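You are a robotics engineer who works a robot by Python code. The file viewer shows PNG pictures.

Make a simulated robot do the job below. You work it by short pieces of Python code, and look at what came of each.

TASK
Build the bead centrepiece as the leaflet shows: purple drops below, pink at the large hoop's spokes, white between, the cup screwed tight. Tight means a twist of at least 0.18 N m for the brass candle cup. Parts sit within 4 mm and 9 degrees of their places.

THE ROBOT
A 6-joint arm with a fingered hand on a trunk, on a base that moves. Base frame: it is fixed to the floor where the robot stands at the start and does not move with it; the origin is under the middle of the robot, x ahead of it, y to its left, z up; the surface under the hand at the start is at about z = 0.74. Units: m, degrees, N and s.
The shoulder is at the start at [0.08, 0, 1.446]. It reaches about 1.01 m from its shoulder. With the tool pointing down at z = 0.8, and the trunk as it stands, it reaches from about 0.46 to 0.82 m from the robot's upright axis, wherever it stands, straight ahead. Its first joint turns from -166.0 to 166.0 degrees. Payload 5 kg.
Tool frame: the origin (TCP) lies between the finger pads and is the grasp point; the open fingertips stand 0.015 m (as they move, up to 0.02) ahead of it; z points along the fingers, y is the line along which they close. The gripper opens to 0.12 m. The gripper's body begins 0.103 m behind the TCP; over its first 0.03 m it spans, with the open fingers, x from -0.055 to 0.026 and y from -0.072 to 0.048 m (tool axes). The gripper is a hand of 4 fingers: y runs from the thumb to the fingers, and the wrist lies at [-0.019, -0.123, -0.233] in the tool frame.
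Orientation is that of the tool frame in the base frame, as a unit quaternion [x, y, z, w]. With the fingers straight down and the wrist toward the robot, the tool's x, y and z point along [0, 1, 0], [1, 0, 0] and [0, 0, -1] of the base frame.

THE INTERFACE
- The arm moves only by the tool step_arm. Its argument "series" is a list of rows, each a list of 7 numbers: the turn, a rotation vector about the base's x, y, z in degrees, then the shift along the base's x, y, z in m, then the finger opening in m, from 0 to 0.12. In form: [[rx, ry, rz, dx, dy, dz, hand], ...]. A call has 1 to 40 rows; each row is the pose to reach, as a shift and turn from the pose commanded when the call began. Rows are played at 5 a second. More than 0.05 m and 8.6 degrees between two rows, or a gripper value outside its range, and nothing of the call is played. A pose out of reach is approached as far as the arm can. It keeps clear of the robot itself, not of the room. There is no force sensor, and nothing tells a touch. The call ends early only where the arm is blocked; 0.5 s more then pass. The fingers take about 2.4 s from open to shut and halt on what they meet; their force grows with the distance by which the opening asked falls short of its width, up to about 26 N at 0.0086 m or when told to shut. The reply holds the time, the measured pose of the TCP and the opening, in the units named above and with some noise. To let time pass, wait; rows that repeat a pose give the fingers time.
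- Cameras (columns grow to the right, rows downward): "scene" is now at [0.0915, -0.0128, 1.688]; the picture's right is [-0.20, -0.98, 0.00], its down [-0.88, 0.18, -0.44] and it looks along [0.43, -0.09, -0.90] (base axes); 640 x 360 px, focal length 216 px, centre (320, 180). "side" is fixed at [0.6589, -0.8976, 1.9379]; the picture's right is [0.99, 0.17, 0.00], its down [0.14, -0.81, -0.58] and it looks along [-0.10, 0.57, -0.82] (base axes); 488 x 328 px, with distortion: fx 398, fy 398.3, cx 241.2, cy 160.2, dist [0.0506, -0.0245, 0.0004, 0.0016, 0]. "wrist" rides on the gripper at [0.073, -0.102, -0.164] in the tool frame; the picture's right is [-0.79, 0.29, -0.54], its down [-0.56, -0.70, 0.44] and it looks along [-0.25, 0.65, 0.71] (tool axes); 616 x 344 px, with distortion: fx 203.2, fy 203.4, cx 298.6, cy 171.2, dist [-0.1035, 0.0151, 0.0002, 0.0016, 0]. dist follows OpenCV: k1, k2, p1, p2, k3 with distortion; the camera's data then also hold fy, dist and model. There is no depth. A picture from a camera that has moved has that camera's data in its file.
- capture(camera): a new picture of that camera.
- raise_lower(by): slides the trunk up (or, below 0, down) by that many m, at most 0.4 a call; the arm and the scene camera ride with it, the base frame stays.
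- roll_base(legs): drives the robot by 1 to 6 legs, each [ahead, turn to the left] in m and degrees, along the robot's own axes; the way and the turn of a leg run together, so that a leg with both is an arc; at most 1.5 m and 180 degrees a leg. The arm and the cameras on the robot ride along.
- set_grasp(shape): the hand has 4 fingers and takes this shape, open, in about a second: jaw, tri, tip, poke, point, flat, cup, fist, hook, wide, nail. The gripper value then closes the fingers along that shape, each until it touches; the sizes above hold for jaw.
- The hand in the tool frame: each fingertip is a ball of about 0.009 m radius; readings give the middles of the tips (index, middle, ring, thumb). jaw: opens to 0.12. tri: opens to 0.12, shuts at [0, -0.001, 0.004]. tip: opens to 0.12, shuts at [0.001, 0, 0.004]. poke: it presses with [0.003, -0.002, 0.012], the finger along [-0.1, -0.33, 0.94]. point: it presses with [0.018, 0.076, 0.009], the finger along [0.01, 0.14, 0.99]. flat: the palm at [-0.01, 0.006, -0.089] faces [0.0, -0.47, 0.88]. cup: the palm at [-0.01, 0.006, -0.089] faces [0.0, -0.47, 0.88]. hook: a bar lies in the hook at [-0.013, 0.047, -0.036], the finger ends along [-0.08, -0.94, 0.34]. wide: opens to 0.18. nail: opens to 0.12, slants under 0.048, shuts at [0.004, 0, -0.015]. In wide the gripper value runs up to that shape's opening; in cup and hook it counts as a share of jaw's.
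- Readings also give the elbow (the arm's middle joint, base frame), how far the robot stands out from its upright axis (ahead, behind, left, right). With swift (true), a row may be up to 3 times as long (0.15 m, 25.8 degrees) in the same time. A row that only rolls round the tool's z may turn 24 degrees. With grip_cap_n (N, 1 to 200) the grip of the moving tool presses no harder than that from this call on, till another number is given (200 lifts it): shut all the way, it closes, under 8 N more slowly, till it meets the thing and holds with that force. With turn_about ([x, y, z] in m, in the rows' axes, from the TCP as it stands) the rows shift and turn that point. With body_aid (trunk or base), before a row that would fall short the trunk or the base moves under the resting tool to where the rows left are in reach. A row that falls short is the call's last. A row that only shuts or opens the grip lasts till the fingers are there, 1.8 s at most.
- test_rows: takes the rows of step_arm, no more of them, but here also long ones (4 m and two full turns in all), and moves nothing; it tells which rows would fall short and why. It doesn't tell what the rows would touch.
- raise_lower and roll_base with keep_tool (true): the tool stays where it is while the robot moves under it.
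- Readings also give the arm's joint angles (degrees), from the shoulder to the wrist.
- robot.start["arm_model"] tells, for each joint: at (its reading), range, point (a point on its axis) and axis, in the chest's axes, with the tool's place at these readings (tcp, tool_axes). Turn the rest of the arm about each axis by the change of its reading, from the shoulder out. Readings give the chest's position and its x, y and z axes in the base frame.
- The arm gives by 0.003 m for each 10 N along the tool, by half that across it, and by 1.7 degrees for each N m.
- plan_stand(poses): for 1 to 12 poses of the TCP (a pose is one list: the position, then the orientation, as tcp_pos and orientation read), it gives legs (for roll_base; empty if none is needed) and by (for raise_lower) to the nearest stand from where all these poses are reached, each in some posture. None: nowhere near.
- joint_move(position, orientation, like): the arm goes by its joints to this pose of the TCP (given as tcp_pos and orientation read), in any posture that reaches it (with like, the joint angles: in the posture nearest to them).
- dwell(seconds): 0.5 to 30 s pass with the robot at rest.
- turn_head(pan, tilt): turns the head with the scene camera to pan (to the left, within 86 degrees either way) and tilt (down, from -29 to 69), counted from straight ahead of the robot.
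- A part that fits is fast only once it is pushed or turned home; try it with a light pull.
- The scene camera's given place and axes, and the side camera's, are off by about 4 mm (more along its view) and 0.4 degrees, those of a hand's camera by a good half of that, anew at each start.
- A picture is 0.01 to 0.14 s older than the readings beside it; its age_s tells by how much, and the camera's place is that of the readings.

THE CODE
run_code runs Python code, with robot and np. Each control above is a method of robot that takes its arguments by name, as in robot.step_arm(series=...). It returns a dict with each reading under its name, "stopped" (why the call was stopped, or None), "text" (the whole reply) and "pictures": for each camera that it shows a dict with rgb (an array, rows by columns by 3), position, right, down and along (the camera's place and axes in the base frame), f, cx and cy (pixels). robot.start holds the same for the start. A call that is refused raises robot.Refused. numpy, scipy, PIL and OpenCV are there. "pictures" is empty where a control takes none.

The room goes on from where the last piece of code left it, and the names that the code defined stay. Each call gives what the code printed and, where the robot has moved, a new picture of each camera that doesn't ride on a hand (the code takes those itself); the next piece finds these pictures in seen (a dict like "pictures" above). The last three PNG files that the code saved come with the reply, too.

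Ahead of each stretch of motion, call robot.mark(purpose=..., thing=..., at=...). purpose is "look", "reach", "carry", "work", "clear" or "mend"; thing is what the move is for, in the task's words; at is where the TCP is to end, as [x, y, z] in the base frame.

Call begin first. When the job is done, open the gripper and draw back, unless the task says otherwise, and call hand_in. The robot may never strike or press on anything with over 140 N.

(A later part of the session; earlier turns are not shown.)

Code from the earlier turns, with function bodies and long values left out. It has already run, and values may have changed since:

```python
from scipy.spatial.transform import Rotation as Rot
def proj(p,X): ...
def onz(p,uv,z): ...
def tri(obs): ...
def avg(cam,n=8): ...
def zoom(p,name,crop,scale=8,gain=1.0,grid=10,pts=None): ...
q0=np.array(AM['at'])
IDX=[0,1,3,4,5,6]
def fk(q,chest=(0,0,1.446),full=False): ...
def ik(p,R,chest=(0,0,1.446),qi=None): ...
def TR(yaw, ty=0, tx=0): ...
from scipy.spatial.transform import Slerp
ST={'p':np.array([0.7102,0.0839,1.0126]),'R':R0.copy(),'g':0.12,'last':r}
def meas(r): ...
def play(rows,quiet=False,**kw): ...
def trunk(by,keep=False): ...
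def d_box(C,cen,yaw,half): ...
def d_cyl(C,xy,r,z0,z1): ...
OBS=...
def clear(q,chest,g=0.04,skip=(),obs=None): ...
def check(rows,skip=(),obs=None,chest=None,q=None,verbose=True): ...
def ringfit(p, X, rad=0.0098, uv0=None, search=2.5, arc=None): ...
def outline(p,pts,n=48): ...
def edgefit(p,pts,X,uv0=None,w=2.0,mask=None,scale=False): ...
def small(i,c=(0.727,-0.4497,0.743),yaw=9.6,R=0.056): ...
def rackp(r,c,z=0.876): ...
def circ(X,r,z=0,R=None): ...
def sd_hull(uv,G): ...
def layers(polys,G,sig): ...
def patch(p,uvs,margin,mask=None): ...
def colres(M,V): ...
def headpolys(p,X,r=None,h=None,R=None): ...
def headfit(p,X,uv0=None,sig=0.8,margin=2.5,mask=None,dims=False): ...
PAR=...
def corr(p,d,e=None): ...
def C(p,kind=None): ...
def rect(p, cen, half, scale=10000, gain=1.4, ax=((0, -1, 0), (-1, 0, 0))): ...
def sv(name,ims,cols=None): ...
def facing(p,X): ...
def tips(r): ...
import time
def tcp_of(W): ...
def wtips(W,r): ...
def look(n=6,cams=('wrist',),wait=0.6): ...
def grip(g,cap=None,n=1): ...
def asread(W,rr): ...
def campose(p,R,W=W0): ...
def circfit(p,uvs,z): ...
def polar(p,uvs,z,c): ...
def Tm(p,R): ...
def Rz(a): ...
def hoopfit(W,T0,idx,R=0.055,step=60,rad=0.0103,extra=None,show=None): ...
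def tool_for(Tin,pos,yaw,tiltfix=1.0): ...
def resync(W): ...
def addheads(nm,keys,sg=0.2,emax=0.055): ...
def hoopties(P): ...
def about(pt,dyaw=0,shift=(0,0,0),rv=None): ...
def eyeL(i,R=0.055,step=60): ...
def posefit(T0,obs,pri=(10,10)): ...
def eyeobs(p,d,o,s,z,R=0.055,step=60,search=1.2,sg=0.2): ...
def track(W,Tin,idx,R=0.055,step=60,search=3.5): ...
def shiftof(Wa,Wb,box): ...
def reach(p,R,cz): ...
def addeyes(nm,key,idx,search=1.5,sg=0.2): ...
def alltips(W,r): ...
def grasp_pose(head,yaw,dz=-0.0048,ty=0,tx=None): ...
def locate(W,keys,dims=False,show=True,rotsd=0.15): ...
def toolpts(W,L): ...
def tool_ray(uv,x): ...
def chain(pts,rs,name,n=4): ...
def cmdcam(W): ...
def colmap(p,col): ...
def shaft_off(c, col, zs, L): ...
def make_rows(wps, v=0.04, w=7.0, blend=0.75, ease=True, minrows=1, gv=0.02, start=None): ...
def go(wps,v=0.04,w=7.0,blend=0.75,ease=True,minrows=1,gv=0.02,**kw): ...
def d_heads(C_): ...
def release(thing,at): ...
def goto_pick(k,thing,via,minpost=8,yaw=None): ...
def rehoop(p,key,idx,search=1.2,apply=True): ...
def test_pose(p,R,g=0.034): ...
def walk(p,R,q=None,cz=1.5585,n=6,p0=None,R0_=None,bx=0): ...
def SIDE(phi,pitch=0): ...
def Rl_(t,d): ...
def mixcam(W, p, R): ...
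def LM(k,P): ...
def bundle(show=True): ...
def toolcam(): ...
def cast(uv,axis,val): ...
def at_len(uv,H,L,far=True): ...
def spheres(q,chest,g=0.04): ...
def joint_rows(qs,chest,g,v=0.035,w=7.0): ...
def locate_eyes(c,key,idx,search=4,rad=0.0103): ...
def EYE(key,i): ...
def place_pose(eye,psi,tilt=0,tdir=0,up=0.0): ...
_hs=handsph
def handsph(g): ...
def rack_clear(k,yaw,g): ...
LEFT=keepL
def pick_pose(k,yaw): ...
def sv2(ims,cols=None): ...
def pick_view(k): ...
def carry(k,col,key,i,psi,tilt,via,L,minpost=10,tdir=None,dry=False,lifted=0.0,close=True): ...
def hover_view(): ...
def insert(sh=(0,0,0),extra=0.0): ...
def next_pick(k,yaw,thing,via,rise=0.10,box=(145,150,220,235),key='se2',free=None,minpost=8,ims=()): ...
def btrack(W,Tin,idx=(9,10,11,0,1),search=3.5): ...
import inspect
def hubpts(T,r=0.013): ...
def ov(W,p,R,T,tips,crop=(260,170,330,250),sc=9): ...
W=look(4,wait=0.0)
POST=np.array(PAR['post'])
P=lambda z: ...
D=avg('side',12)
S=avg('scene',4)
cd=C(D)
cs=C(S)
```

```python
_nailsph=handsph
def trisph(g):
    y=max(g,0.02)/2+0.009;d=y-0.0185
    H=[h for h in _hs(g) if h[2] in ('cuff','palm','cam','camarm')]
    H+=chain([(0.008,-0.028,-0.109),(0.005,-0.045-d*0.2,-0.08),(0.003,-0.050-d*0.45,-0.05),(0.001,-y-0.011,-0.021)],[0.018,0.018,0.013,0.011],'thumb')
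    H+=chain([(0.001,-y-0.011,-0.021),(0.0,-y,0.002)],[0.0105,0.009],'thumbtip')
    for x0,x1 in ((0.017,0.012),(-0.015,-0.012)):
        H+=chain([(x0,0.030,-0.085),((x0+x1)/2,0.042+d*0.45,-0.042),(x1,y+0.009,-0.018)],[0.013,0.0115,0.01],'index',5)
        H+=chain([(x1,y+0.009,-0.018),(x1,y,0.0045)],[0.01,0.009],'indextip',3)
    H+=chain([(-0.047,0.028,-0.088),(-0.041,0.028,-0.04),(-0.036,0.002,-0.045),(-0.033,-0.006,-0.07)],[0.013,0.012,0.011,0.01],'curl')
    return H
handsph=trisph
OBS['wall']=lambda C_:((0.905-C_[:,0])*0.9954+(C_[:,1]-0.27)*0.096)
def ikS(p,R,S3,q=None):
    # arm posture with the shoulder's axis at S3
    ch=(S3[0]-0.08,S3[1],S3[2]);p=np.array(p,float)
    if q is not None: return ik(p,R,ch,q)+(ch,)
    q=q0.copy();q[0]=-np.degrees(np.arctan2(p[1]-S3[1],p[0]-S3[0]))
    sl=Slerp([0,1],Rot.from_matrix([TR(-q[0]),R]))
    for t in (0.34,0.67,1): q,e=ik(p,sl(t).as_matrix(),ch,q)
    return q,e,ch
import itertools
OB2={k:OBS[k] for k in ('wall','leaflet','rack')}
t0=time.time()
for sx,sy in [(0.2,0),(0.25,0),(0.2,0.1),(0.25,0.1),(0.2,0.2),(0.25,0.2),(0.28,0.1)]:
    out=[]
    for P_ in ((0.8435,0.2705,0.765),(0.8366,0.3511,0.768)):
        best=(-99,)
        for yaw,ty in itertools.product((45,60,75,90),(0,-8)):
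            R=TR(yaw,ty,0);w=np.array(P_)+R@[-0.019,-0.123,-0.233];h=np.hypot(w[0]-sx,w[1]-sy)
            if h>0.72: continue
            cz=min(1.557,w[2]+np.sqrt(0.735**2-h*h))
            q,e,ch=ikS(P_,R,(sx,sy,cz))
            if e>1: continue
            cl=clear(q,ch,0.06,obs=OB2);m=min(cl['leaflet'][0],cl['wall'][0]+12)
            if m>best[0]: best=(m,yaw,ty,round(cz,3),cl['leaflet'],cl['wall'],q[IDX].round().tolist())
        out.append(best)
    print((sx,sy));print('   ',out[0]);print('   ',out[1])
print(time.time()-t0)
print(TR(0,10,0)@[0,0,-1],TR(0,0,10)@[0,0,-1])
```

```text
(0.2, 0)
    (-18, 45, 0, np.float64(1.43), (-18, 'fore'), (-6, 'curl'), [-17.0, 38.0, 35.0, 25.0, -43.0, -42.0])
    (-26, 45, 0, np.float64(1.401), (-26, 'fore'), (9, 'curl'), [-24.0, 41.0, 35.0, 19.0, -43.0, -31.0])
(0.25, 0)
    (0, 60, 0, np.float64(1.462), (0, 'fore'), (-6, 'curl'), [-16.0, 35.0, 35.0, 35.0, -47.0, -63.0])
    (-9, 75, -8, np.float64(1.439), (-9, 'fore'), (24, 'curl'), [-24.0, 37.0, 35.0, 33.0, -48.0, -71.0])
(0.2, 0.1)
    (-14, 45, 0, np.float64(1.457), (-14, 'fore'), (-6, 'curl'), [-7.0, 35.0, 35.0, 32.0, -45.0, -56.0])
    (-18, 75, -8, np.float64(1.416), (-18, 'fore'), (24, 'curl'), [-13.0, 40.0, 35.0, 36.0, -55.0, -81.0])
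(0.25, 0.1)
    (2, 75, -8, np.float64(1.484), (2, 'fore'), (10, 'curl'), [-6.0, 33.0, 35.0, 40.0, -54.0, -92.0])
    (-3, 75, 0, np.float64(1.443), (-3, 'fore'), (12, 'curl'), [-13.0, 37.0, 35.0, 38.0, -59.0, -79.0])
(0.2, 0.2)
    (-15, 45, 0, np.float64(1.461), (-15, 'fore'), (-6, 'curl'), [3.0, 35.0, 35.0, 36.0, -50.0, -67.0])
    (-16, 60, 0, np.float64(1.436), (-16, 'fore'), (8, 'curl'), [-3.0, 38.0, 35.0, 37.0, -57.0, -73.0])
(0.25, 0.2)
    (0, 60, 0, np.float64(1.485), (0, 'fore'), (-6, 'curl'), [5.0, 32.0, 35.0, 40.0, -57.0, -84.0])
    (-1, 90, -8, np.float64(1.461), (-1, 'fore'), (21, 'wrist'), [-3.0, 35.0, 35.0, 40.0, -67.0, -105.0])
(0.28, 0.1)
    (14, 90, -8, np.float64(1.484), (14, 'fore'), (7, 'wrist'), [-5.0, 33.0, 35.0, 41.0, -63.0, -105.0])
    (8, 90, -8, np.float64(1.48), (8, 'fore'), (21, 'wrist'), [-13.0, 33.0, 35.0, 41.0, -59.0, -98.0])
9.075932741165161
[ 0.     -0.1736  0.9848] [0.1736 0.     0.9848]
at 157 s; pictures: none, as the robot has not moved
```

```python
for j4 in (2,8,14,20,28,35):
    q=q0.copy();q[3]=j4;p,R,pts=fk(q,np.zeros(3),True);print(j4,np.linalg.norm(pts[5]-pts[1]).round(4),np.linalg.norm(p+R@[-0.019,-0.123,-0.233]-pts[1]).round(4),end='; ')
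print()
t0=time.time()
for sx,sy in [(0.28,0),(0.30,0),(0.32,0)]:
    for P_ in ((0.8435,0.2705,0.765),(0.8366,0.3511,0.768)):
        res=[]
        for yaw,ty,tx in itertools.product((60,75,90),(0,-5,-10),(-3,4)):
            R=TR(yaw,ty,tx);w=np.array(P_)+R@[-0.019,-0.123,-0.233];h=np.hypot(w[0]-sx,w[1]-sy)
            cz=min(1.557,w[2]+np.sqrt(0.757**2-h*h))
            q,e,ch=ikS(P_,R,(sx,sy,cz))
            if e>1: continue
            cl=clear(q,ch,0.06,obs=OB2);m=min(cl['leaflet'][0],cl['wall'][0]+12)
            res.append((m,yaw,ty,tx,round(float(cz),3),cl['leaflet'],cl['wall'],q[IDX].round().tolist()))
        res.sort(reverse=True);print((sx,sy),P_[1])
        for x in res[:4]: print('    ',x)
print(time.time()-t0)
```

```text
2 0.7483 0.7483; 8 0.7506 0.7506; 14 0.751 0.7509; 20 0.7492 0.7492; 28 0.7438 0.7437; 35 0.736 0.736; 
(0.28, 0) 0.2705
(0.28, 0) 0.3511
(0.3, 0) 0.2705
     (18, 60, -10, 4, 1.557, (26, 'fore'), (6, 'curl'), [-22.0, 34.0, 19.0, 32.0, -24.0, -67.0])
     (10, 60, -10, -3, 1.557, (10, 'fore'), (8, 'curl'), [-20.0, 30.0, 24.0, 49.0, -25.0, -84.0])
(0.3, 0) 0.3511
(0.32, 0) 0.2705
     (24, 75, -10, -3, 1.557, (35, 'fore'), (12, 'curl'), [-17.0, 32.0, 19.0, 57.0, -34.0, -105.0])
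     (23, 75, -10, 4, 1.557, (39, 'fore'), (11, 'curl'), [-20.0, 32.0, 23.0, 40.0, -34.0, -88.0])
     (16, 60, -10, 4, 1.557, (16, 'fore'), (6, 'curl'), [-23.0, 26.0, 34.0, 25.0, -30.0, -59.0])
     (15, 60, -5, -3, 1.557, (17, 'fore'), (3, 'curl'), [-19.0, 27.0, 30.0, 47.0, -31.0, -79.0])
(0.32, 0) 0.3511
     (2, 60, -10, -3, 1.557, (2, 'fore'), (23, 'curl'), [-30.0, 34.0, 17.0, 49.0, -16.0, -77.0])
5.896818161010742
at 157 s; pictures: none, as the robot has not moved
```

```python
t0=time.time()
for sx,sy in [(0.28,0),(0.30,0),(0.32,0)]:
    for P_ in ((0.8435,0.2705,0.765),(0.8366,0.3511,0.768)):
        res=[]
        for yaw,ty,tx in itertools.product((65,80,95),(0,-5,-10),(-3,4)):
            R=TR(yaw,ty,tx);w=np.array(P_)+R@[-0.019,-0.123,-0.233];h=np.hypot(w[0]-sx,w[1]-sy)
            cz=min(1.557,w[2]+np.sqrt(0.746**2-h*h))
            q,e,ch=ikS(P_,R,(sx,sy,cz))
            if e>1: continue
            cl=clear(q,ch,0.06,obs=OB2);m=min(cl['leaflet'][0],cl['wall'][0]+12)
            res.append((m,yaw,ty,tx,round(float(cz),3),cl['leaflet'],cl['wall'],q[IDX].round().tolist()))
        res.sort(reverse=True);print((sx,sy),P_[1])
        for x in res[:5]: print('    ',x)
print(time.time()-t0)
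```

```text
(0.28, 0) 0.2705
     (25, 80, -10, 4, 1.511, (31, 'fore'), (13, 'curl'), [-18.0, 36.0, 25.0, 38.0, -42.0, -89.0])
     (23, 80, -10, -3, 1.507, (23, 'fore'), (14, 'curl'), [-15.0, 35.0, 25.0, 49.0, -44.0, -100.0])
     (20, 95, -10, 4, 1.483, (37, 'fore'), (8, 'wrist'), [-16.0, 39.0, 25.0, 39.0, -54.0, -102.0])
     (20, 80, -5, -3, 1.489, (27, 'fore'), (8, 'curl'), [-14.0, 37.0, 25.0, 47.0, -50.0, -95.0])
     (19, 65, -10, 4, 1.53, (22, 'fore'), (7, 'curl'), [-20.0, 34.0, 25.0, 32.0, -32.0, -71.0])
(0.28, 0) 0.3511
     (25, 95, -10, 4, 1.459, (25, 'fore'), (23, 'wrist'), [-24.0, 42.0, 25.0, 37.0, -52.0, -93.0])
     (24, 80, -5, 4, 1.466, (24, 'fore'), (21, 'curl'), [-25.0, 41.0, 25.0, 34.0, -47.0, -76.0])
     (21, 80, 0, 4, 1.442, (26, 'fore'), (9, 'wrist'), [-24.0, 43.0, 25.0, 34.0, -54.0, -74.0])
     (19, 80, -10, 4, 1.486, (19, 'fore'), (28, 'curl'), [-26.0, 39.0, 25.0, 33.0, -41.0, -78.0])
     (19, 65, 0, 4, 1.474, (23, 'fore'), (7, 'curl'), [-25.0, 40.0, 25.0, 31.0, -43.0, -59.0])
(0.3, 0) 0.2705
     (26, 80, -10, -3, 1.527, (28, 'fore'), (14, 'curl'), [-16.0, 33.0, 25.0, 51.0, -42.0, -102.0])
     (25, 80, -10, 4, 1.531, (36, 'fore'), (13, 'curl'), [-19.0, 34.0, 25.0, 39.0, -40.0, -91.0])
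     (20, 95, -10, 4, 1.505, (44, 'fore'), (8, 'wrist'), [-17.0, 37.0, 25.0, 40.0, -52.0, -104.0])
     (20, 80, -5, -3, 1.51, (34, 'fore'), (8, 'curl'), [-15.0, 35.0, 25.0, 49.0, -48.0, -97.0])
     (19, 65, -10, 4, 1.548, (26, 'fore'), (7, 'curl'), [-21.0, 32.0, 25.0, 33.0, -30.0, -72.0])
(0.3, 0) 0.3511
     (31, 95, -10, 4, 1.482, (31, 'fore'), (23, 'wrist'), [-25.0, 39.0, 25.0, 38.0, -49.0, -94.0])
     (30, 80, -5, 4, 1.489, (30, 'fore'), (21, 'curl'), [-26.0, 39.0, 25.0, 35.0, -45.0, -77.0])
     (25, 95, -10, -3, 1.475, (25, 'fore'), (15, 'wrist'), [-22.0, 39.0, 25.0, 47.0, -52.0, -103.0])
     (23, 80, 0, -3, 1.471, (25, 'fore'), (11, 'wrist'), [-22.0, 39.0, 25.0, 46.0, -50.0, -84.0])
     (23, 80, -10, 4, 1.507, (23, 'fore'), (28, 'curl'), [-27.0, 37.0, 25.0, 34.0, -38.0, -79.0])
(0.32, 0) 0.2705
     (26, 80, -10, -3, 1.545, (33, 'fore'), (14, 'curl'), [-16.0, 31.0, 25.0, 53.0, -40.0, -104.0])
     (25, 80, -10, 4, 1.549, (41, 'fore'), (13, 'curl'), [-19.0, 32.0, 25.0, 40.0, -38.0, -92.0])
     (20, 95, -10, 4, 1.526, (50, 'fore'), (8, 'wrist'), [-18.0, 35.0, 25.0, 41.0, -50.0, -105.0])
     (20, 80, -5, -3, 1.529, (40, 'fore'), (8, 'curl'), [-15.0, 33.0, 25.0, 50.0, -46.0, -99.0])
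     (19, 65, -10, 4, 1.557, (22, 'fore'), (7, 'curl'), [-22.0, 27.0, 32.0, 30.0, -32.0, -68.0])
(0.32, 0) 0.3511
     (35, 95, -10, 4, 1.503, (37, 'fore'), (23, 'wrist'), [-26.0, 37.0, 25.0, 39.0, -47.0, -95.0])
     (33, 80, -5, 4, 1.509, (36, 'fore'), (21, 'curl'), [-26.0, 37.0, 25.0, 36.0, -43.0, -78.0])
     (28, 80, -5, -3, 1.511, (28, 'fore'), (22, 'curl'), [-24.0, 35.0, 25.0, 48.0, -42.0, -90.0])
     (27, 95, -10, -3, 1.497, (31, 'fore'), (15, 'wrist'), [-23.0, 36.0, 25.0, 49.0, -50.0, -105.0])
     (27, 80, -10, 4, 1.526, (27, 'fore'), (28, 'curl'), [-28.0, 35.0, 25.0, 35.0, -36.0, -80.0])
6.478386640548706
at 157 s; pictures: none, as the robot has not moved
```

```python
def yawrangeS(p,S3,ty=0,tx=0,step=10,lim=113):
    p=np.array(p,float);y0=np.degrees(np.arctan2(p[1]-S3[1],p[0]-S3[0]));y0=round(y0/10)*10
    q1,e,ch=ikS(p,TR(y0,ty,tx),S3);ok=[];qs=[]
    for sgn in (1,-1):
        q=q1.copy()
        for d in range(0,200,step):
            q,e=ik(p,TR(y0+sgn*d,ty,tx),ch,q)
            if e>1 or abs(q[5])>lim or q[3]<16 or q[3]>145: break
            ok.append(round(y0+sgn*d));qs.append(q[IDX])
    return ((min(ok),max(ok)),np.min(qs,0).round().tolist(),np.max(qs,0).round().tolist()) if ok else None
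t0=time.time()
for sx in (0.31,0.08,-0.02):
  for cz in (1.557,1.50):
    print(sx,cz,'screw',yawrangeS(np.r_[POST,1.025],(sx,0,cz)))
for sx in (0.31,0.08):
  for i in range(1,12,2):
    a=np.radians(1.24+30*i);E=POST+0.105*np.array([np.cos(a),np.sin(a)])
    print(sx,i,E.round(3),yawrangeS(np.r_[E,1.09],(sx,0,1.557),0,-2.5,20),yawrangeS(np.r_[E,0.98],(sx,0,1.557),0,-2.5,20)[0])
print(time.time()-t0)
```

```text
0.31 1.557 screw ((-150, -10), [56.0, -24.0, 121.0, -40.0, -112.0, -74.0], [100.0, -6.0, 135.0, 40.0, -75.0, 78.0])
0.31 1.5 screw ((-130, -20), [58.0, -20.0, 131.0, -37.0, -113.0, -60.0], [100.0, -5.0, 143.0, 40.0, -86.0, 55.0])
0.08 1.557 screw ((-120, 30), [31.0, -7.0, 101.0, -39.0, -109.0, -79.0], [64.0, 11.0, 122.0, 40.0, -78.0, 74.0])
0.08 1.5 screw ((-110, 20), [32.0, -3.0, 111.0, -39.0, -112.0, -65.0], [64.0, 11.0, 129.0, 40.0, -89.0, 60.0])
-0.02 1.557 screw ((-120, 50), [25.0, 3.0, 81.0, -39.0, -110.0, -90.0], [53.0, 24.0, 111.0, 39.0, -77.0, 82.0])
-0.02 1.5 screw ((-110, 40), [25.0, 6.0, 93.0, -40.0, -112.0, -75.0], [53.0, 24.0, 118.0, 40.0, -87.0, 67.0])
0.31 1 [ 0.467 -0.265] None (-140, 20)
0.31 3 [ 0.375 -0.214] None (-130, -10)
0.31 5 [ 0.286 -0.269] None (-160, -20)
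0.31 7 [ 0.288 -0.374] ((-150, -50), [74.0, -13.0, 130.0, -41.0, -109.0, -48.0], [113.0, -4.0, 139.0, 36.0, -86.0, 56.0]) (-170, -10)
0.31 9 [ 0.38  -0.424] ((-140, -20), [64.0, -5.0, 115.0, -41.0, -109.0, -60.0], [99.0, 8.0, 131.0, 41.0, -87.0, 57.0]) (-160, 0)
0.31 11 [ 0.47 -0.37] ((-130, -10), [48.0, -9.0, 121.0, -43.0, -112.0, -57.0], [86.0, 4.0, 135.0, 41.0, -86.0, 60.0]) (-150, 10)
0.08 1 [ 0.467 -0.265] ((-90, 30), [20.0, -0.0, 107.0, -38.0, -109.0, -63.0], [51.0, 14.0, 126.0, 42.0, -87.0, 54.0]) (-110, 50)
0.08 3 [ 0.375 -0.214] ((-80, 20), [19.0, -15.0, 127.0, -35.0, -110.0, -57.0], [58.0, -1.0, 140.0, 41.0, -86.0, 46.0]) (-120, 40)
0.08 5 [ 0.286 -0.269] ((-110, -10), [31.0, -19.0, 135.0, -42.0, -111.0, -49.0], [75.0, -9.0, 143.0, 36.0, -85.0, 58.0]) (-130, 30)
0.08 7 [ 0.288 -0.374] ((-120, 0), [44.0, -6.0, 116.0, -41.0, -109.0, -60.0], [79.0, 8.0, 132.0, 41.0, -87.0, 57.0]) (-140, 20)
0.08 9 [ 0.38  -0.424] ((-130, 10), [40.0, 6.0, 98.0, -43.0, -112.0, -64.0], [70.0, 21.0, 118.0, 40.0, -85.0, 70.0]) (-150, 50)
0.08 11 [ 0.47 -0.37] ((-120, 40), [29.0, 9.0, 84.0, -43.0, -112.0, -80.0], [58.0, 29.0, 115.0, 43.0, -84.0, 72.0]) (-140, 100)
6.266191482543945
at 157 s; pictures: none, as the robot has not moved
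```

```python
PAR['be2']=np.array([POST[0],POST[1],0.983,2.0,0.105])
OBS['hoop2']=lambda C_:np.minimum(d_cyl(C_,POST,0.118,0.981,0.985),d_cyl(C_,POST,0.013,0.981,1.001))
OBS['rack']=lambda C_:d_box(C_,np.array([0.6653,-0.1553,0.807]),-2.6,np.array([0.071,0.148,0.067]))
OBS['candle']=lambda C_:d_cyl(C_,PAR['candle'][:2],0.019,0.74,0.76)
ROLL=0.23;DOWN=0.052
p0=ST['p'].copy();R0_=ST['R'].copy()
pA=np.array([0.565,-0.01,1.02]);RA=TR(55,-5,2)
ax=-R0_[:,2]
def yawR(y,ty=0,tx=0): return TR(y,ty,tx)
wpsA=[(p0+[0,0,0.02],R0_,0.04,0.012),(p0+[0.005,0.005,0.055],R0_,0.05),(np.array([0.45,-0.21,1.07]),TR(-35,0,3),0.06),(np.array([0.53,-0.09,1.045]),TR(20,-3,2),0.065),(pA,RA,0.065)]
rowsA=make_rows(wpsA,w=8,blend=1.5,start=0.03);e,b=check(rowsA)
print(robot.test_rows(series=rowsA)['text'])
# dry run of the rest
sav=(ST['p'].copy(),ST['R'].copy())
q,e,ch=ikS(pA,RA,(0.08,0,1.557));print(q,e)
for dx in (0.1,0.17,0.23): print(clear(q,(dx,0,1.557),0.065))
ST['p']=pA+[ROLL,0,-DOWN];ST['R']=RA;ch=np.array([ROLL,0,1.557-DOWN])
Rc=TR(84,-8,2);pc=np.array([0.8435,0.2705,0.7605])-Rc@[0,0.0012,0.0035]
wpsB=[(np.array([0.822,0.17,0.885]),TR(78,-8,2),0.065),(pc+[-0.006,-0.005,0.05],Rc,0.065,0.03),(pc,Rc,0.065,0.012)]
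rowsB=make_rows(wpsB,blend=1.5,start=0.065);check(rowsB,chest=ch,q=q)
cW=C(campose(ST['p'],ST['R'],W));print(proj(cW,[PAR['cup'],PAR['candle']]+[LM(('h',)+k,PAR) for k in sorted(LEFT)]).round())
ST['p'],ST['R']=sav
```

```text
rows 22 ik 0.0 {'post': (7, 'indextip', 0), 'rack': (134, 'indextip', 21), 'wall': (249, 'curl', 21), 'leaflet': (70, 'index', 21), 'table': (254, 'thumbtip', 0), 'heads': (100, 'thumbtip', 0), 'hoop1': (111, 'thumbtip', 0), 'base': (229, 'thumbtip', 0), 'hoop2': (2, 'indextip', 0), 'candle': (458, 'indextip', 21)} qmin [ 14.  -5. 104. -39. -94. -63.] qmax [ 31.   9. 128.  31. -87.  44.]
every row is in reach
fingertips at the last pose, as now bent (base frame): [[0.563, 0.009, 1.014], [0.581, -0.009, 1.017], [0.584, -0.027, 1.1], [0.557, -0.019, 1.018]]
[ 13.8618   9.11     0.     103.7806  30.6837 -93.7768 -63.1001] 8.811580035233351e-13
{'post': (253, 'elbow'), 'rack': (134, 'indextip'), 'wall': (150, 'curl'), 'leaflet': (64, 'indextip'), 'table': (264, 'indextip'), 'heads': (286, 'elbow'), 'hoop1': (295, 'elbow'), 'base': (393, 'thumbtip'), 'hoop2': (184, 'elbow'), 'candle': (413, 'indextip')}
{'post': (258, 'elbow'), 'rack': (136, 'indextip'), 'wall': (80, 'curl'), 'leaflet': (116, 'indextip'), 'table': (264, 'indextip'), 'heads': (286, 'elbow'), 'hoop1': (294, 'elbow'), 'base': (392, 'elbow'), 'hoop2': (185, 'elbow'), 'candle': (394, 'indextip')}
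{'post': (263, 'elbow'), 'rack': (139, 'thumbtip'), 'wall': (20, 'curl'), 'leaflet': (170, 'indextip'), 'table': (264, 'indextip'), 'heads': (288, 'elbow'), 'hoop1': (295, 'elbow'), 'base': (392, 'elbow'), 'hoop2': (187, 'elbow'), 'candle': (386, 'indextip')}
rows 15 ik 0.0 {'post': (246, 'elbow', 0), 'rack': (74, 'thumbtip', 1), 'wall': (14, 'curl', 13), 'leaflet': (18, 'fore', 12), 'table': (7, 'indextip', 14), 'heads': (252, 'elbow', 0), 'hoop1': (259, 'elbow', 0), 'base': (349, 'elbow', 0), 'hoop2': (156, 'elbow', 0), 'candle': (8, 'indextip', 14)} qmin [-17.   9.  38.  30. -93. -89.] qmax [ 12.  29. 103.  38. -52. -64.]
[[  241.   112.]
 [  235.    87.]
 [   80.   335.]
 [   59.   415.]
 [ -409.  1321.]
 [-2397.  5456.]
 [  146.   270.]
 [  142.   379.]
 [ -104.  1224.]
 [  194.   265.]
 [  194.   311.]
 [  196.   360.]
 [  198.   414.]
 [  174.   652.]]
at 157 s; pictures: scene, side
```

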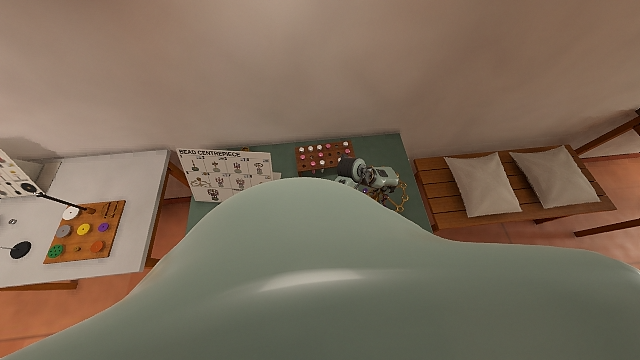

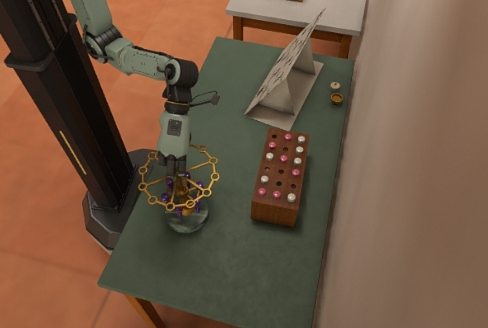

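```python
pA=np.array([0.52,-0.04,1.02]);RA=TR(55,-5,2)
wpsA=[(p0+[0,0,0.02],R0_,0.04,0.012),(p0+[0.004,0.004,0.055],R0_,0.05),(np.array([0.43,-0.22,1.065]),TR(-35,0,3),0.06),(np.array([0.49,-0.11,1.045]),TR(20,-3,2),0.065),(pA,RA,0.065)]
rowsA=make_rows(wpsA,w=8,blend=1.5,start=0.03);e,b=check(rowsA)
t=robot.test_rows(series=rowsA);assert 'every row' in t['text']
robot.mark(purpose='clear',thing='large hoop',at=np.round(p0+[0.004,0.004,0.055],4).tolist())
r=grip(0.03)
robot.mark(purpose='reach',thing='brass candle cup',at=[0.8435,0.2705,0.765])
r=play(rowsA)
D=avg('side',10);cd=C(D);Dafter=D
T11=Tm(PAR['be2'][:3],Rz(PAR['be2'][3]))
od2=[(cd,eyeL(i,0.105,30),ringfit(cd,T11[:3,:3]@eyeL(i,0.105,30)+T11[:3,3],0.0103,None,2.0),0.15) for i in (3,2,1,0,11,10,8,7,6,4)]
Tb2=posefit(T11,od2,(5,30))
hp=np.vstack([circ(eyeL(i,0.105,30),0.0103)[::3] for i in range(12)])@Tb2[:3,:3].T+Tb2[:3,3]
sv2([zoom(D,None,(130,135,230,235),9,1.5,10,proj(cd,hp)),zoom(D,None,(160,155,200,195),22,1.5,10)])
```

```text
rows 22 ik 0.0 {'post': (7, 'indextip', 0), 'rack': (140, 'indextip', 21), 'wall': (291, 'curl', 21), 'leaflet': (119, 'index', 21), 'table': (254, 'thumbtip', 0), 'heads': (100, 'thumbtip', 0), 'hoop1': (111, 'thumbtip', 0), 'base': (229, 'thumbtip', 0), 'hoop2': (2, 'indextip', 0), 'candle': (502, 'indextip', 21)} qmin [ 20.  -6. 110. -39. -98. -67.] qmax [ 35.   4. 129.  33. -87.  44.]
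t 158.9 n 1 p [ 0.3759 -0.3156  1.0032] err mm [ 0.4 -0.2 -0.6] rot [-0.15 -0.01  0.02] w 0.0321 tips [0.0101, 0.0244, 0.0045] [0.0005, -0.0257, 0.0025] chest 1.5577 q [29.5, -4.7, 0.0, 113.7, -38.6, -86.8, 44.3]
t 163.8 n 22 p [ 0.5186 -0.0405  1.0193] err mm [-1.4 -0.5 -0.7] rot [0.13 0.13 0.14] w 0.0642 tips [0.0123, 0.0416, 0.005] [0.0006, -0.0421, 0.0031] chest 1.5577 q [19.8, 4.3, 0.0, 109.6, 32.7, -97.7, -67.2]
pose [ 0.3779 -0.3197  0.9845] [ 0.1452 -0.2761  1.6775] rms 0.71 sd [0.44 0.91 1.5  0.23 0.24 0.11]
at 164 s; pictures: scene, side, p24.png
```

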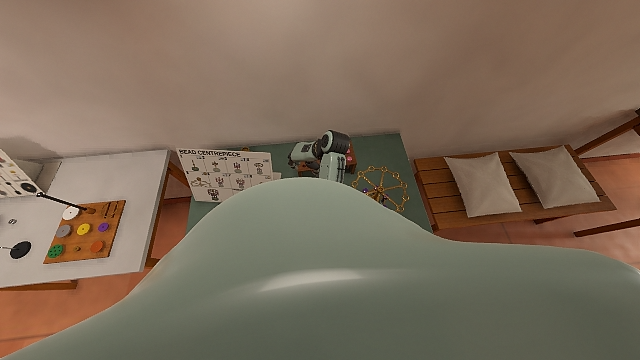

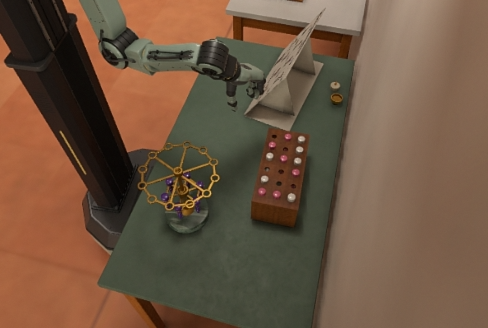

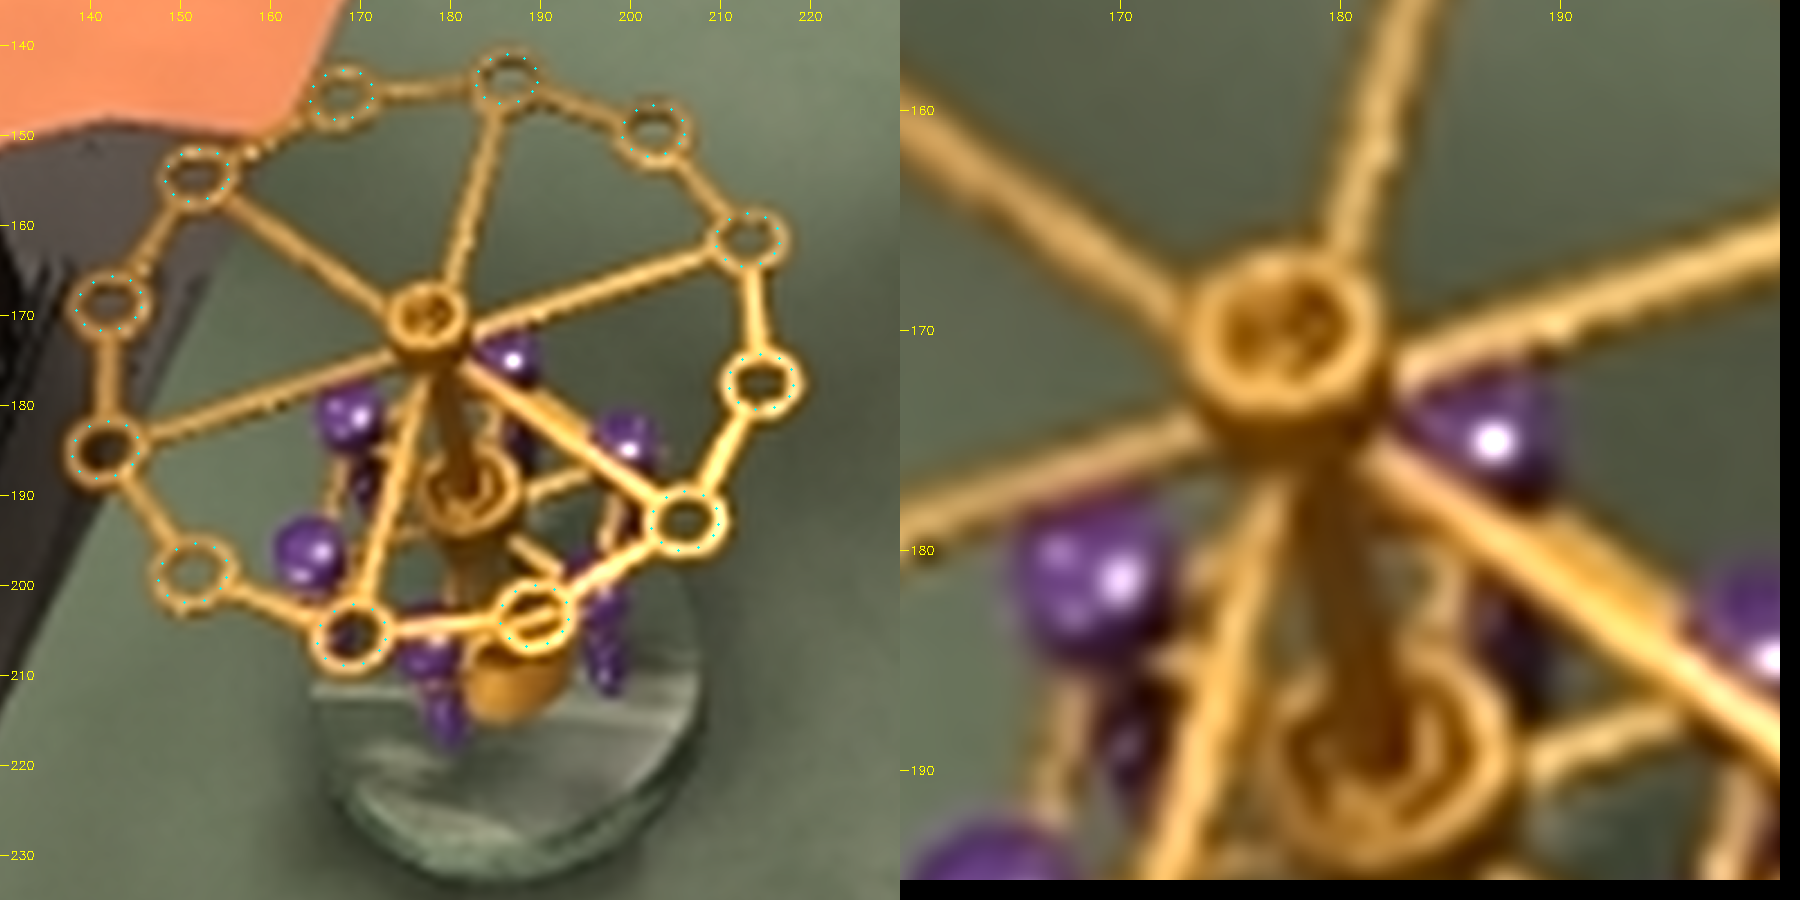

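```python
PAR['be2']=np.array([0.3777,-0.3195,0.9840,1.7,0.105])
WA=look(10,wait=0);c=cmdcam(WA)
sv2([zoom(WA,None,(0,0,616,344),3,1.3,40)])
print(proj(c,[LM(('h',)+k,PAR) for k in sorted(LEFT)]).round(),sorted(LEFT))
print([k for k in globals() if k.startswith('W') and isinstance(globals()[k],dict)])
```

```text
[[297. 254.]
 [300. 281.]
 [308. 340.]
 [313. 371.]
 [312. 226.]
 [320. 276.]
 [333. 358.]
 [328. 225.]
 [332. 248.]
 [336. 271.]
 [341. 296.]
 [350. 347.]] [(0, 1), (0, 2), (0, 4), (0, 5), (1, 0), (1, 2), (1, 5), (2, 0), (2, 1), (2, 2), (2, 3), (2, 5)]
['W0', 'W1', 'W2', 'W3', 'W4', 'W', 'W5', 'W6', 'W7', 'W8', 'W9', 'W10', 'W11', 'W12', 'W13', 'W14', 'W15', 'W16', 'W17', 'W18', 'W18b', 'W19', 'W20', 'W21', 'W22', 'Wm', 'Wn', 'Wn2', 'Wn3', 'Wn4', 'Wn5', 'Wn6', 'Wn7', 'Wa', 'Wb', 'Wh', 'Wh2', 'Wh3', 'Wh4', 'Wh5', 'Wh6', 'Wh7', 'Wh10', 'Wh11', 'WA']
at 164 s; pictures: p25.png
```

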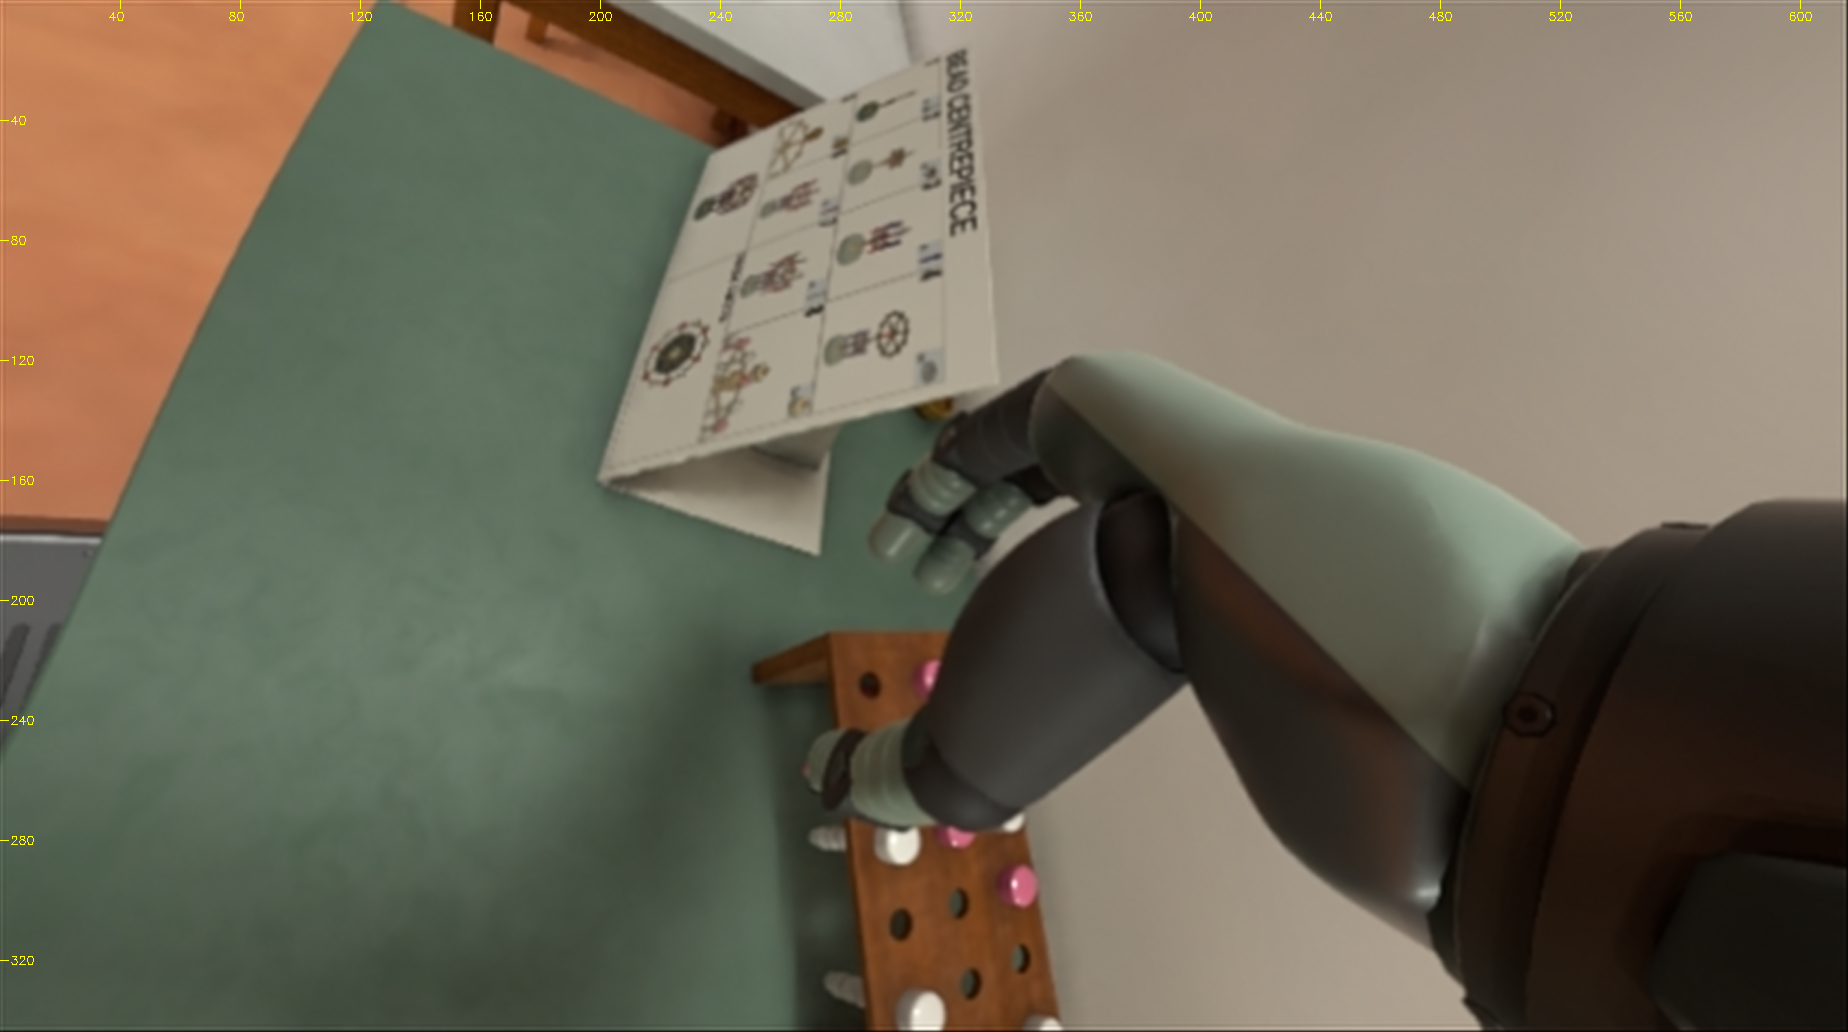

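```python
robot.mark(purpose='reach',thing='brass candle cup',at=[0.8435,0.2705,0.765])
r=robot.roll_base(legs=[[0.23,0]]);print(r['text'])
ST['last']=r
if not r['stopped']:
    ST['p']=ST['p']+[0.23,0,0]
    pm,Rm=meas(r);print(pm-ST['p'],Rot.from_matrix(Rm@ST['R'].T).as_rotvec(degrees=True))
    r2=trunk(-0.035);print(r2['text'])
    WB=look(10)
    sv2([zoom(WB,None,(0,0,616,344),3,1.3,40,proj(cmdcam(WB),np.vstack([circ(LM(('h',)+k,PAR),0.0117)[::3] for k in LEFT if k[1]<3]+[circ(PAR['cup'],0.0225)[::3],circ(PAR['candle'],0.019)[::3]])))])
```

```text
time_s: 166.0
tcp_pos: [0.7482, -0.0403, 1.0178]
orientation: [0.301, 0.952, -0.028, 0.035]
grip_width: 0.0642
shape: tri
fingertips: [[0.0123, 0.0416, 0.005], [-0.011, 0.0423, 0.0036], [-0.0325, -0.0094, -0.0665], [0.0006, -0.0421, 0.0031]]
joint angles: [19.8, 4.4, 0.0, 109.6, 32.8, -97.6, -67.0]
elbow: [0.3743, -0.0227, 1.1583]
trunk travel left (down, up): [-0.837, 0.003]
robot x, y, heading: [0.2274, 0.0002, 0.5]
stands out: [0.584, 0.296, 0.338, 0.338]
chest position: [0.2292, -0.0002, 1.5566]
chest axes: [[1.0, 0.0003, -0.001], [-0.0003, 1.0, 0.0], [0.001, 0.0, 1.0]]
head pan, tilt: [-11.8, 63.8]
[-0.0018 -0.0003 -0.0022] [ 0.2351  0.0859 -0.0015]
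t 167.0 None p [ 0.7473 -0.0397  0.9842] err mm [-2.7  0.3 -1.8] chest [0.2277, -0.0002, 1.5226] [-0.802, 0.038]
time_s: 167.0
tcp_pos: [0.7473, -0.0397, 0.9842]
orientation: [0.301, 0.953, -0.028, 0.034]
grip_width: 0.0642
shape: tri
fingertips: [[0.0123, 0.0416, 0.005], [-0.011, 0.0423, 0.0036], [-0.0325, -0.0094, -0.0665], [0.0006, -0.0421, 0.0031]]
joint angles: [19.8, 4.4, 0.0, 109.6, 32.8, -97.7, -67.0]
elbow: [0.3726, -0.0221, 1.1212]
trunk travel left (down, up): [-0.802, 0.038]
robot x, y, heading: [0.2273, 0.0002, 0.5]
stands out: [0.583, 0.296, 0.338, 0.338]
chest position: [0.2277, -0.0002, 1.5226]
chest axes: [[1.0, 0.0005, 0.0], [-0.0005, 1.0, 0.0], [0.0, 0.0, 1.0]]
head pan, tilt: [-11.8, 63.8]
at 167 s; pictures: scene, side, p26.png
```

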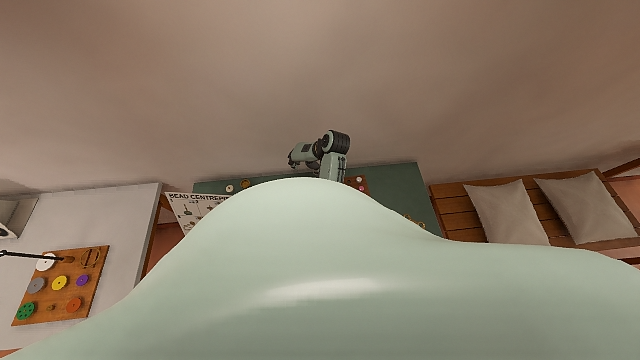

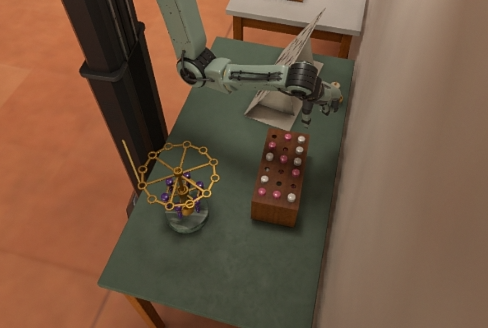

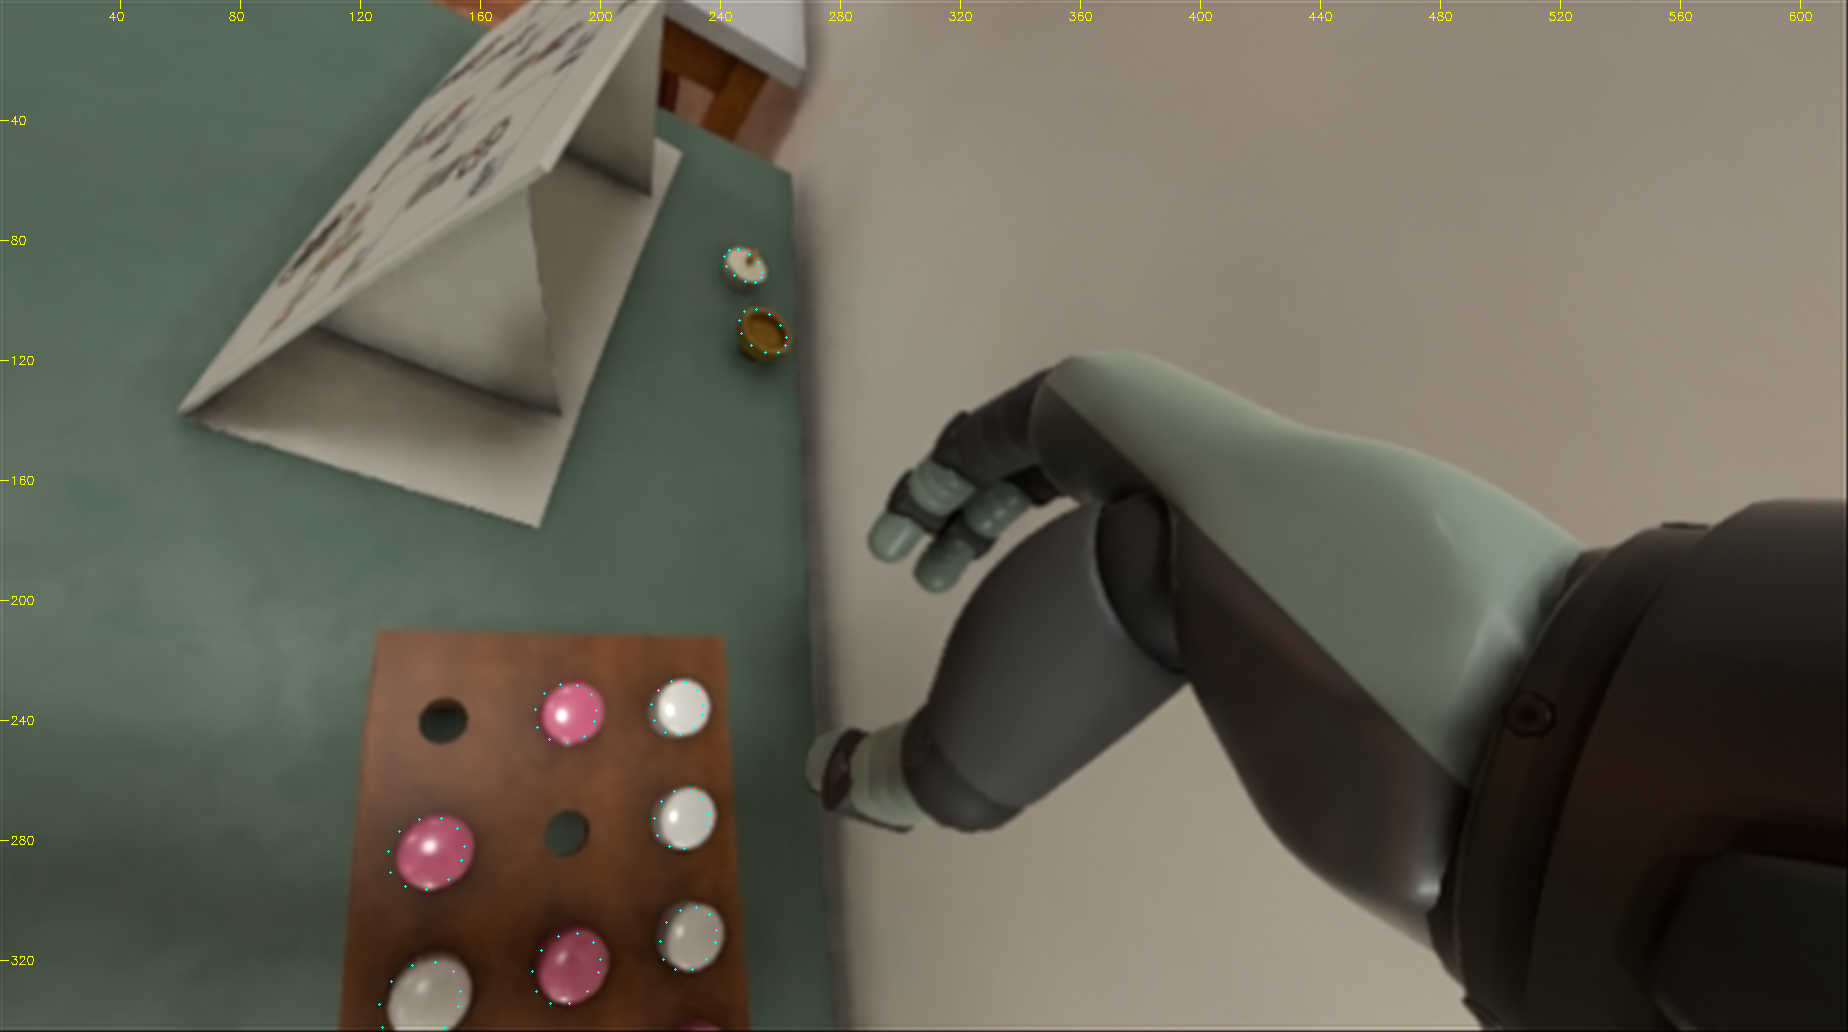

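```python
x,cB=locate(campose(ST['p'],ST['R'],WB),[(1,0),(2,0),(2,1),(2,2),(0,1),(1,2)])
x2,cA=locate(campose(pA,RA,WA),[(0,2),(2,3),(0,4)])
SB=avg('scene',8);DB=avg('side',8)
sv2([zoom(WB,None,(230,72,280,132),14,1.8,10),zoom(SB,None,(215,165,265,205),16,1.5,10)])
print(proj(cB,[[0.636,0.097,1.002],[0.491,0.141,0.745]]))
```

```text
n 6 true-cam [-2.61 -0.06 -0.58  0.05  0.01  0.02] rms 0.11
n 2 true-cam [-0.52 -1.06 -2.25  0.    0.02  0.01] rms 0.03
[[182.2116  59.4343]
 [ 60.2422 135.7562]]
at 167 s; pictures: p27.png
```

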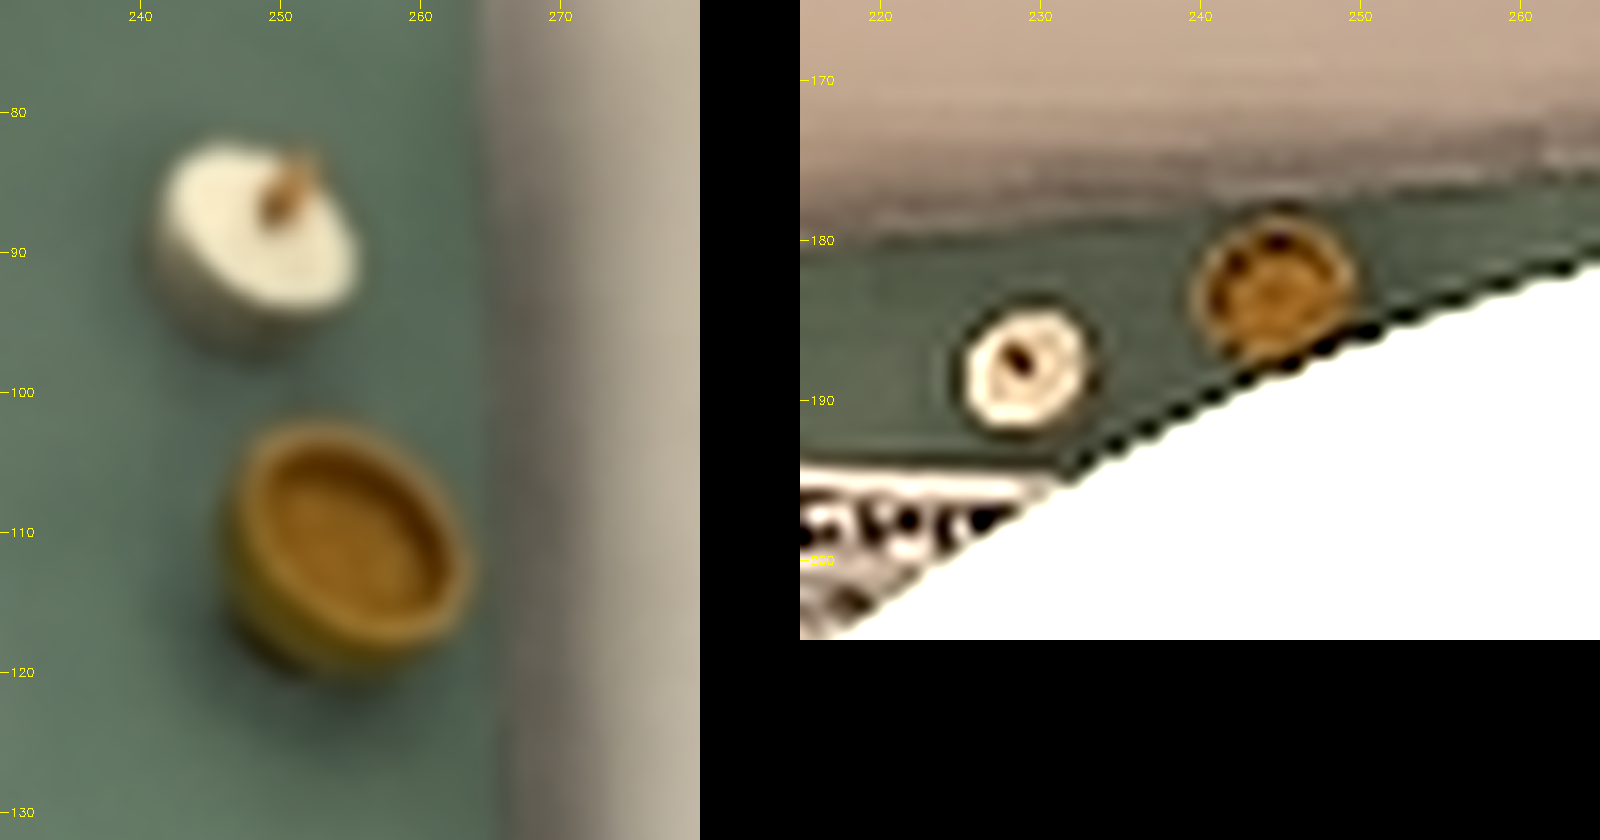

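```python
ST['p']=ST['p']+np.array([-2.6,-0.1,-0.6])*1e-3
cB=cmdcam(WB);cS=C(SB);cD=C(Dafter)
Xc=tri([(cB,np.array([255.3,110.0])),(cS,np.array([244.6,183.0])),(cD,np.array([336.3,97.2]))]);print(Xc)
Xk=tri([(cB,np.array([248.6,88.3])),(cS,np.array([229.0,188.1])),(cD,np.array([334.9,84.7]))]);print(Xk)
cu=Xc[0];ca=Xk[0]
def cuppts(cu,r=0.024,h=0.013,rb=0.011,H=None):
    H=cu[2]-0.741 if H is None else H
    return np.vstack([circ(cu,r),circ(cu,r,-h),circ(cu,rb,-H)[::2]])
pts=np.vstack([cuppts(cu),circ(ca,0.0185),circ(ca,0.0185,0.741-ca[2])])
sv2([zoom(WB,None,(230,72,280,132),14,1.8,10,proj(cB,pts)),zoom(Dafter,None,(320,72,352,112),21,1.8,10,proj(cD,pts))])
```

```text
(array([0.843 , 0.2702, 0.7692]), [array([0.06, 0.06]), array([-0.  ,  0.04]), array([ 0.  , -0.03])])
(array([0.8367, 0.3528, 0.7563]), [array([ 0.05, -0.09]), array([0.02, 0.04]), array([0.02, 0.04])])
at 167 s; pictures: p28.png
```

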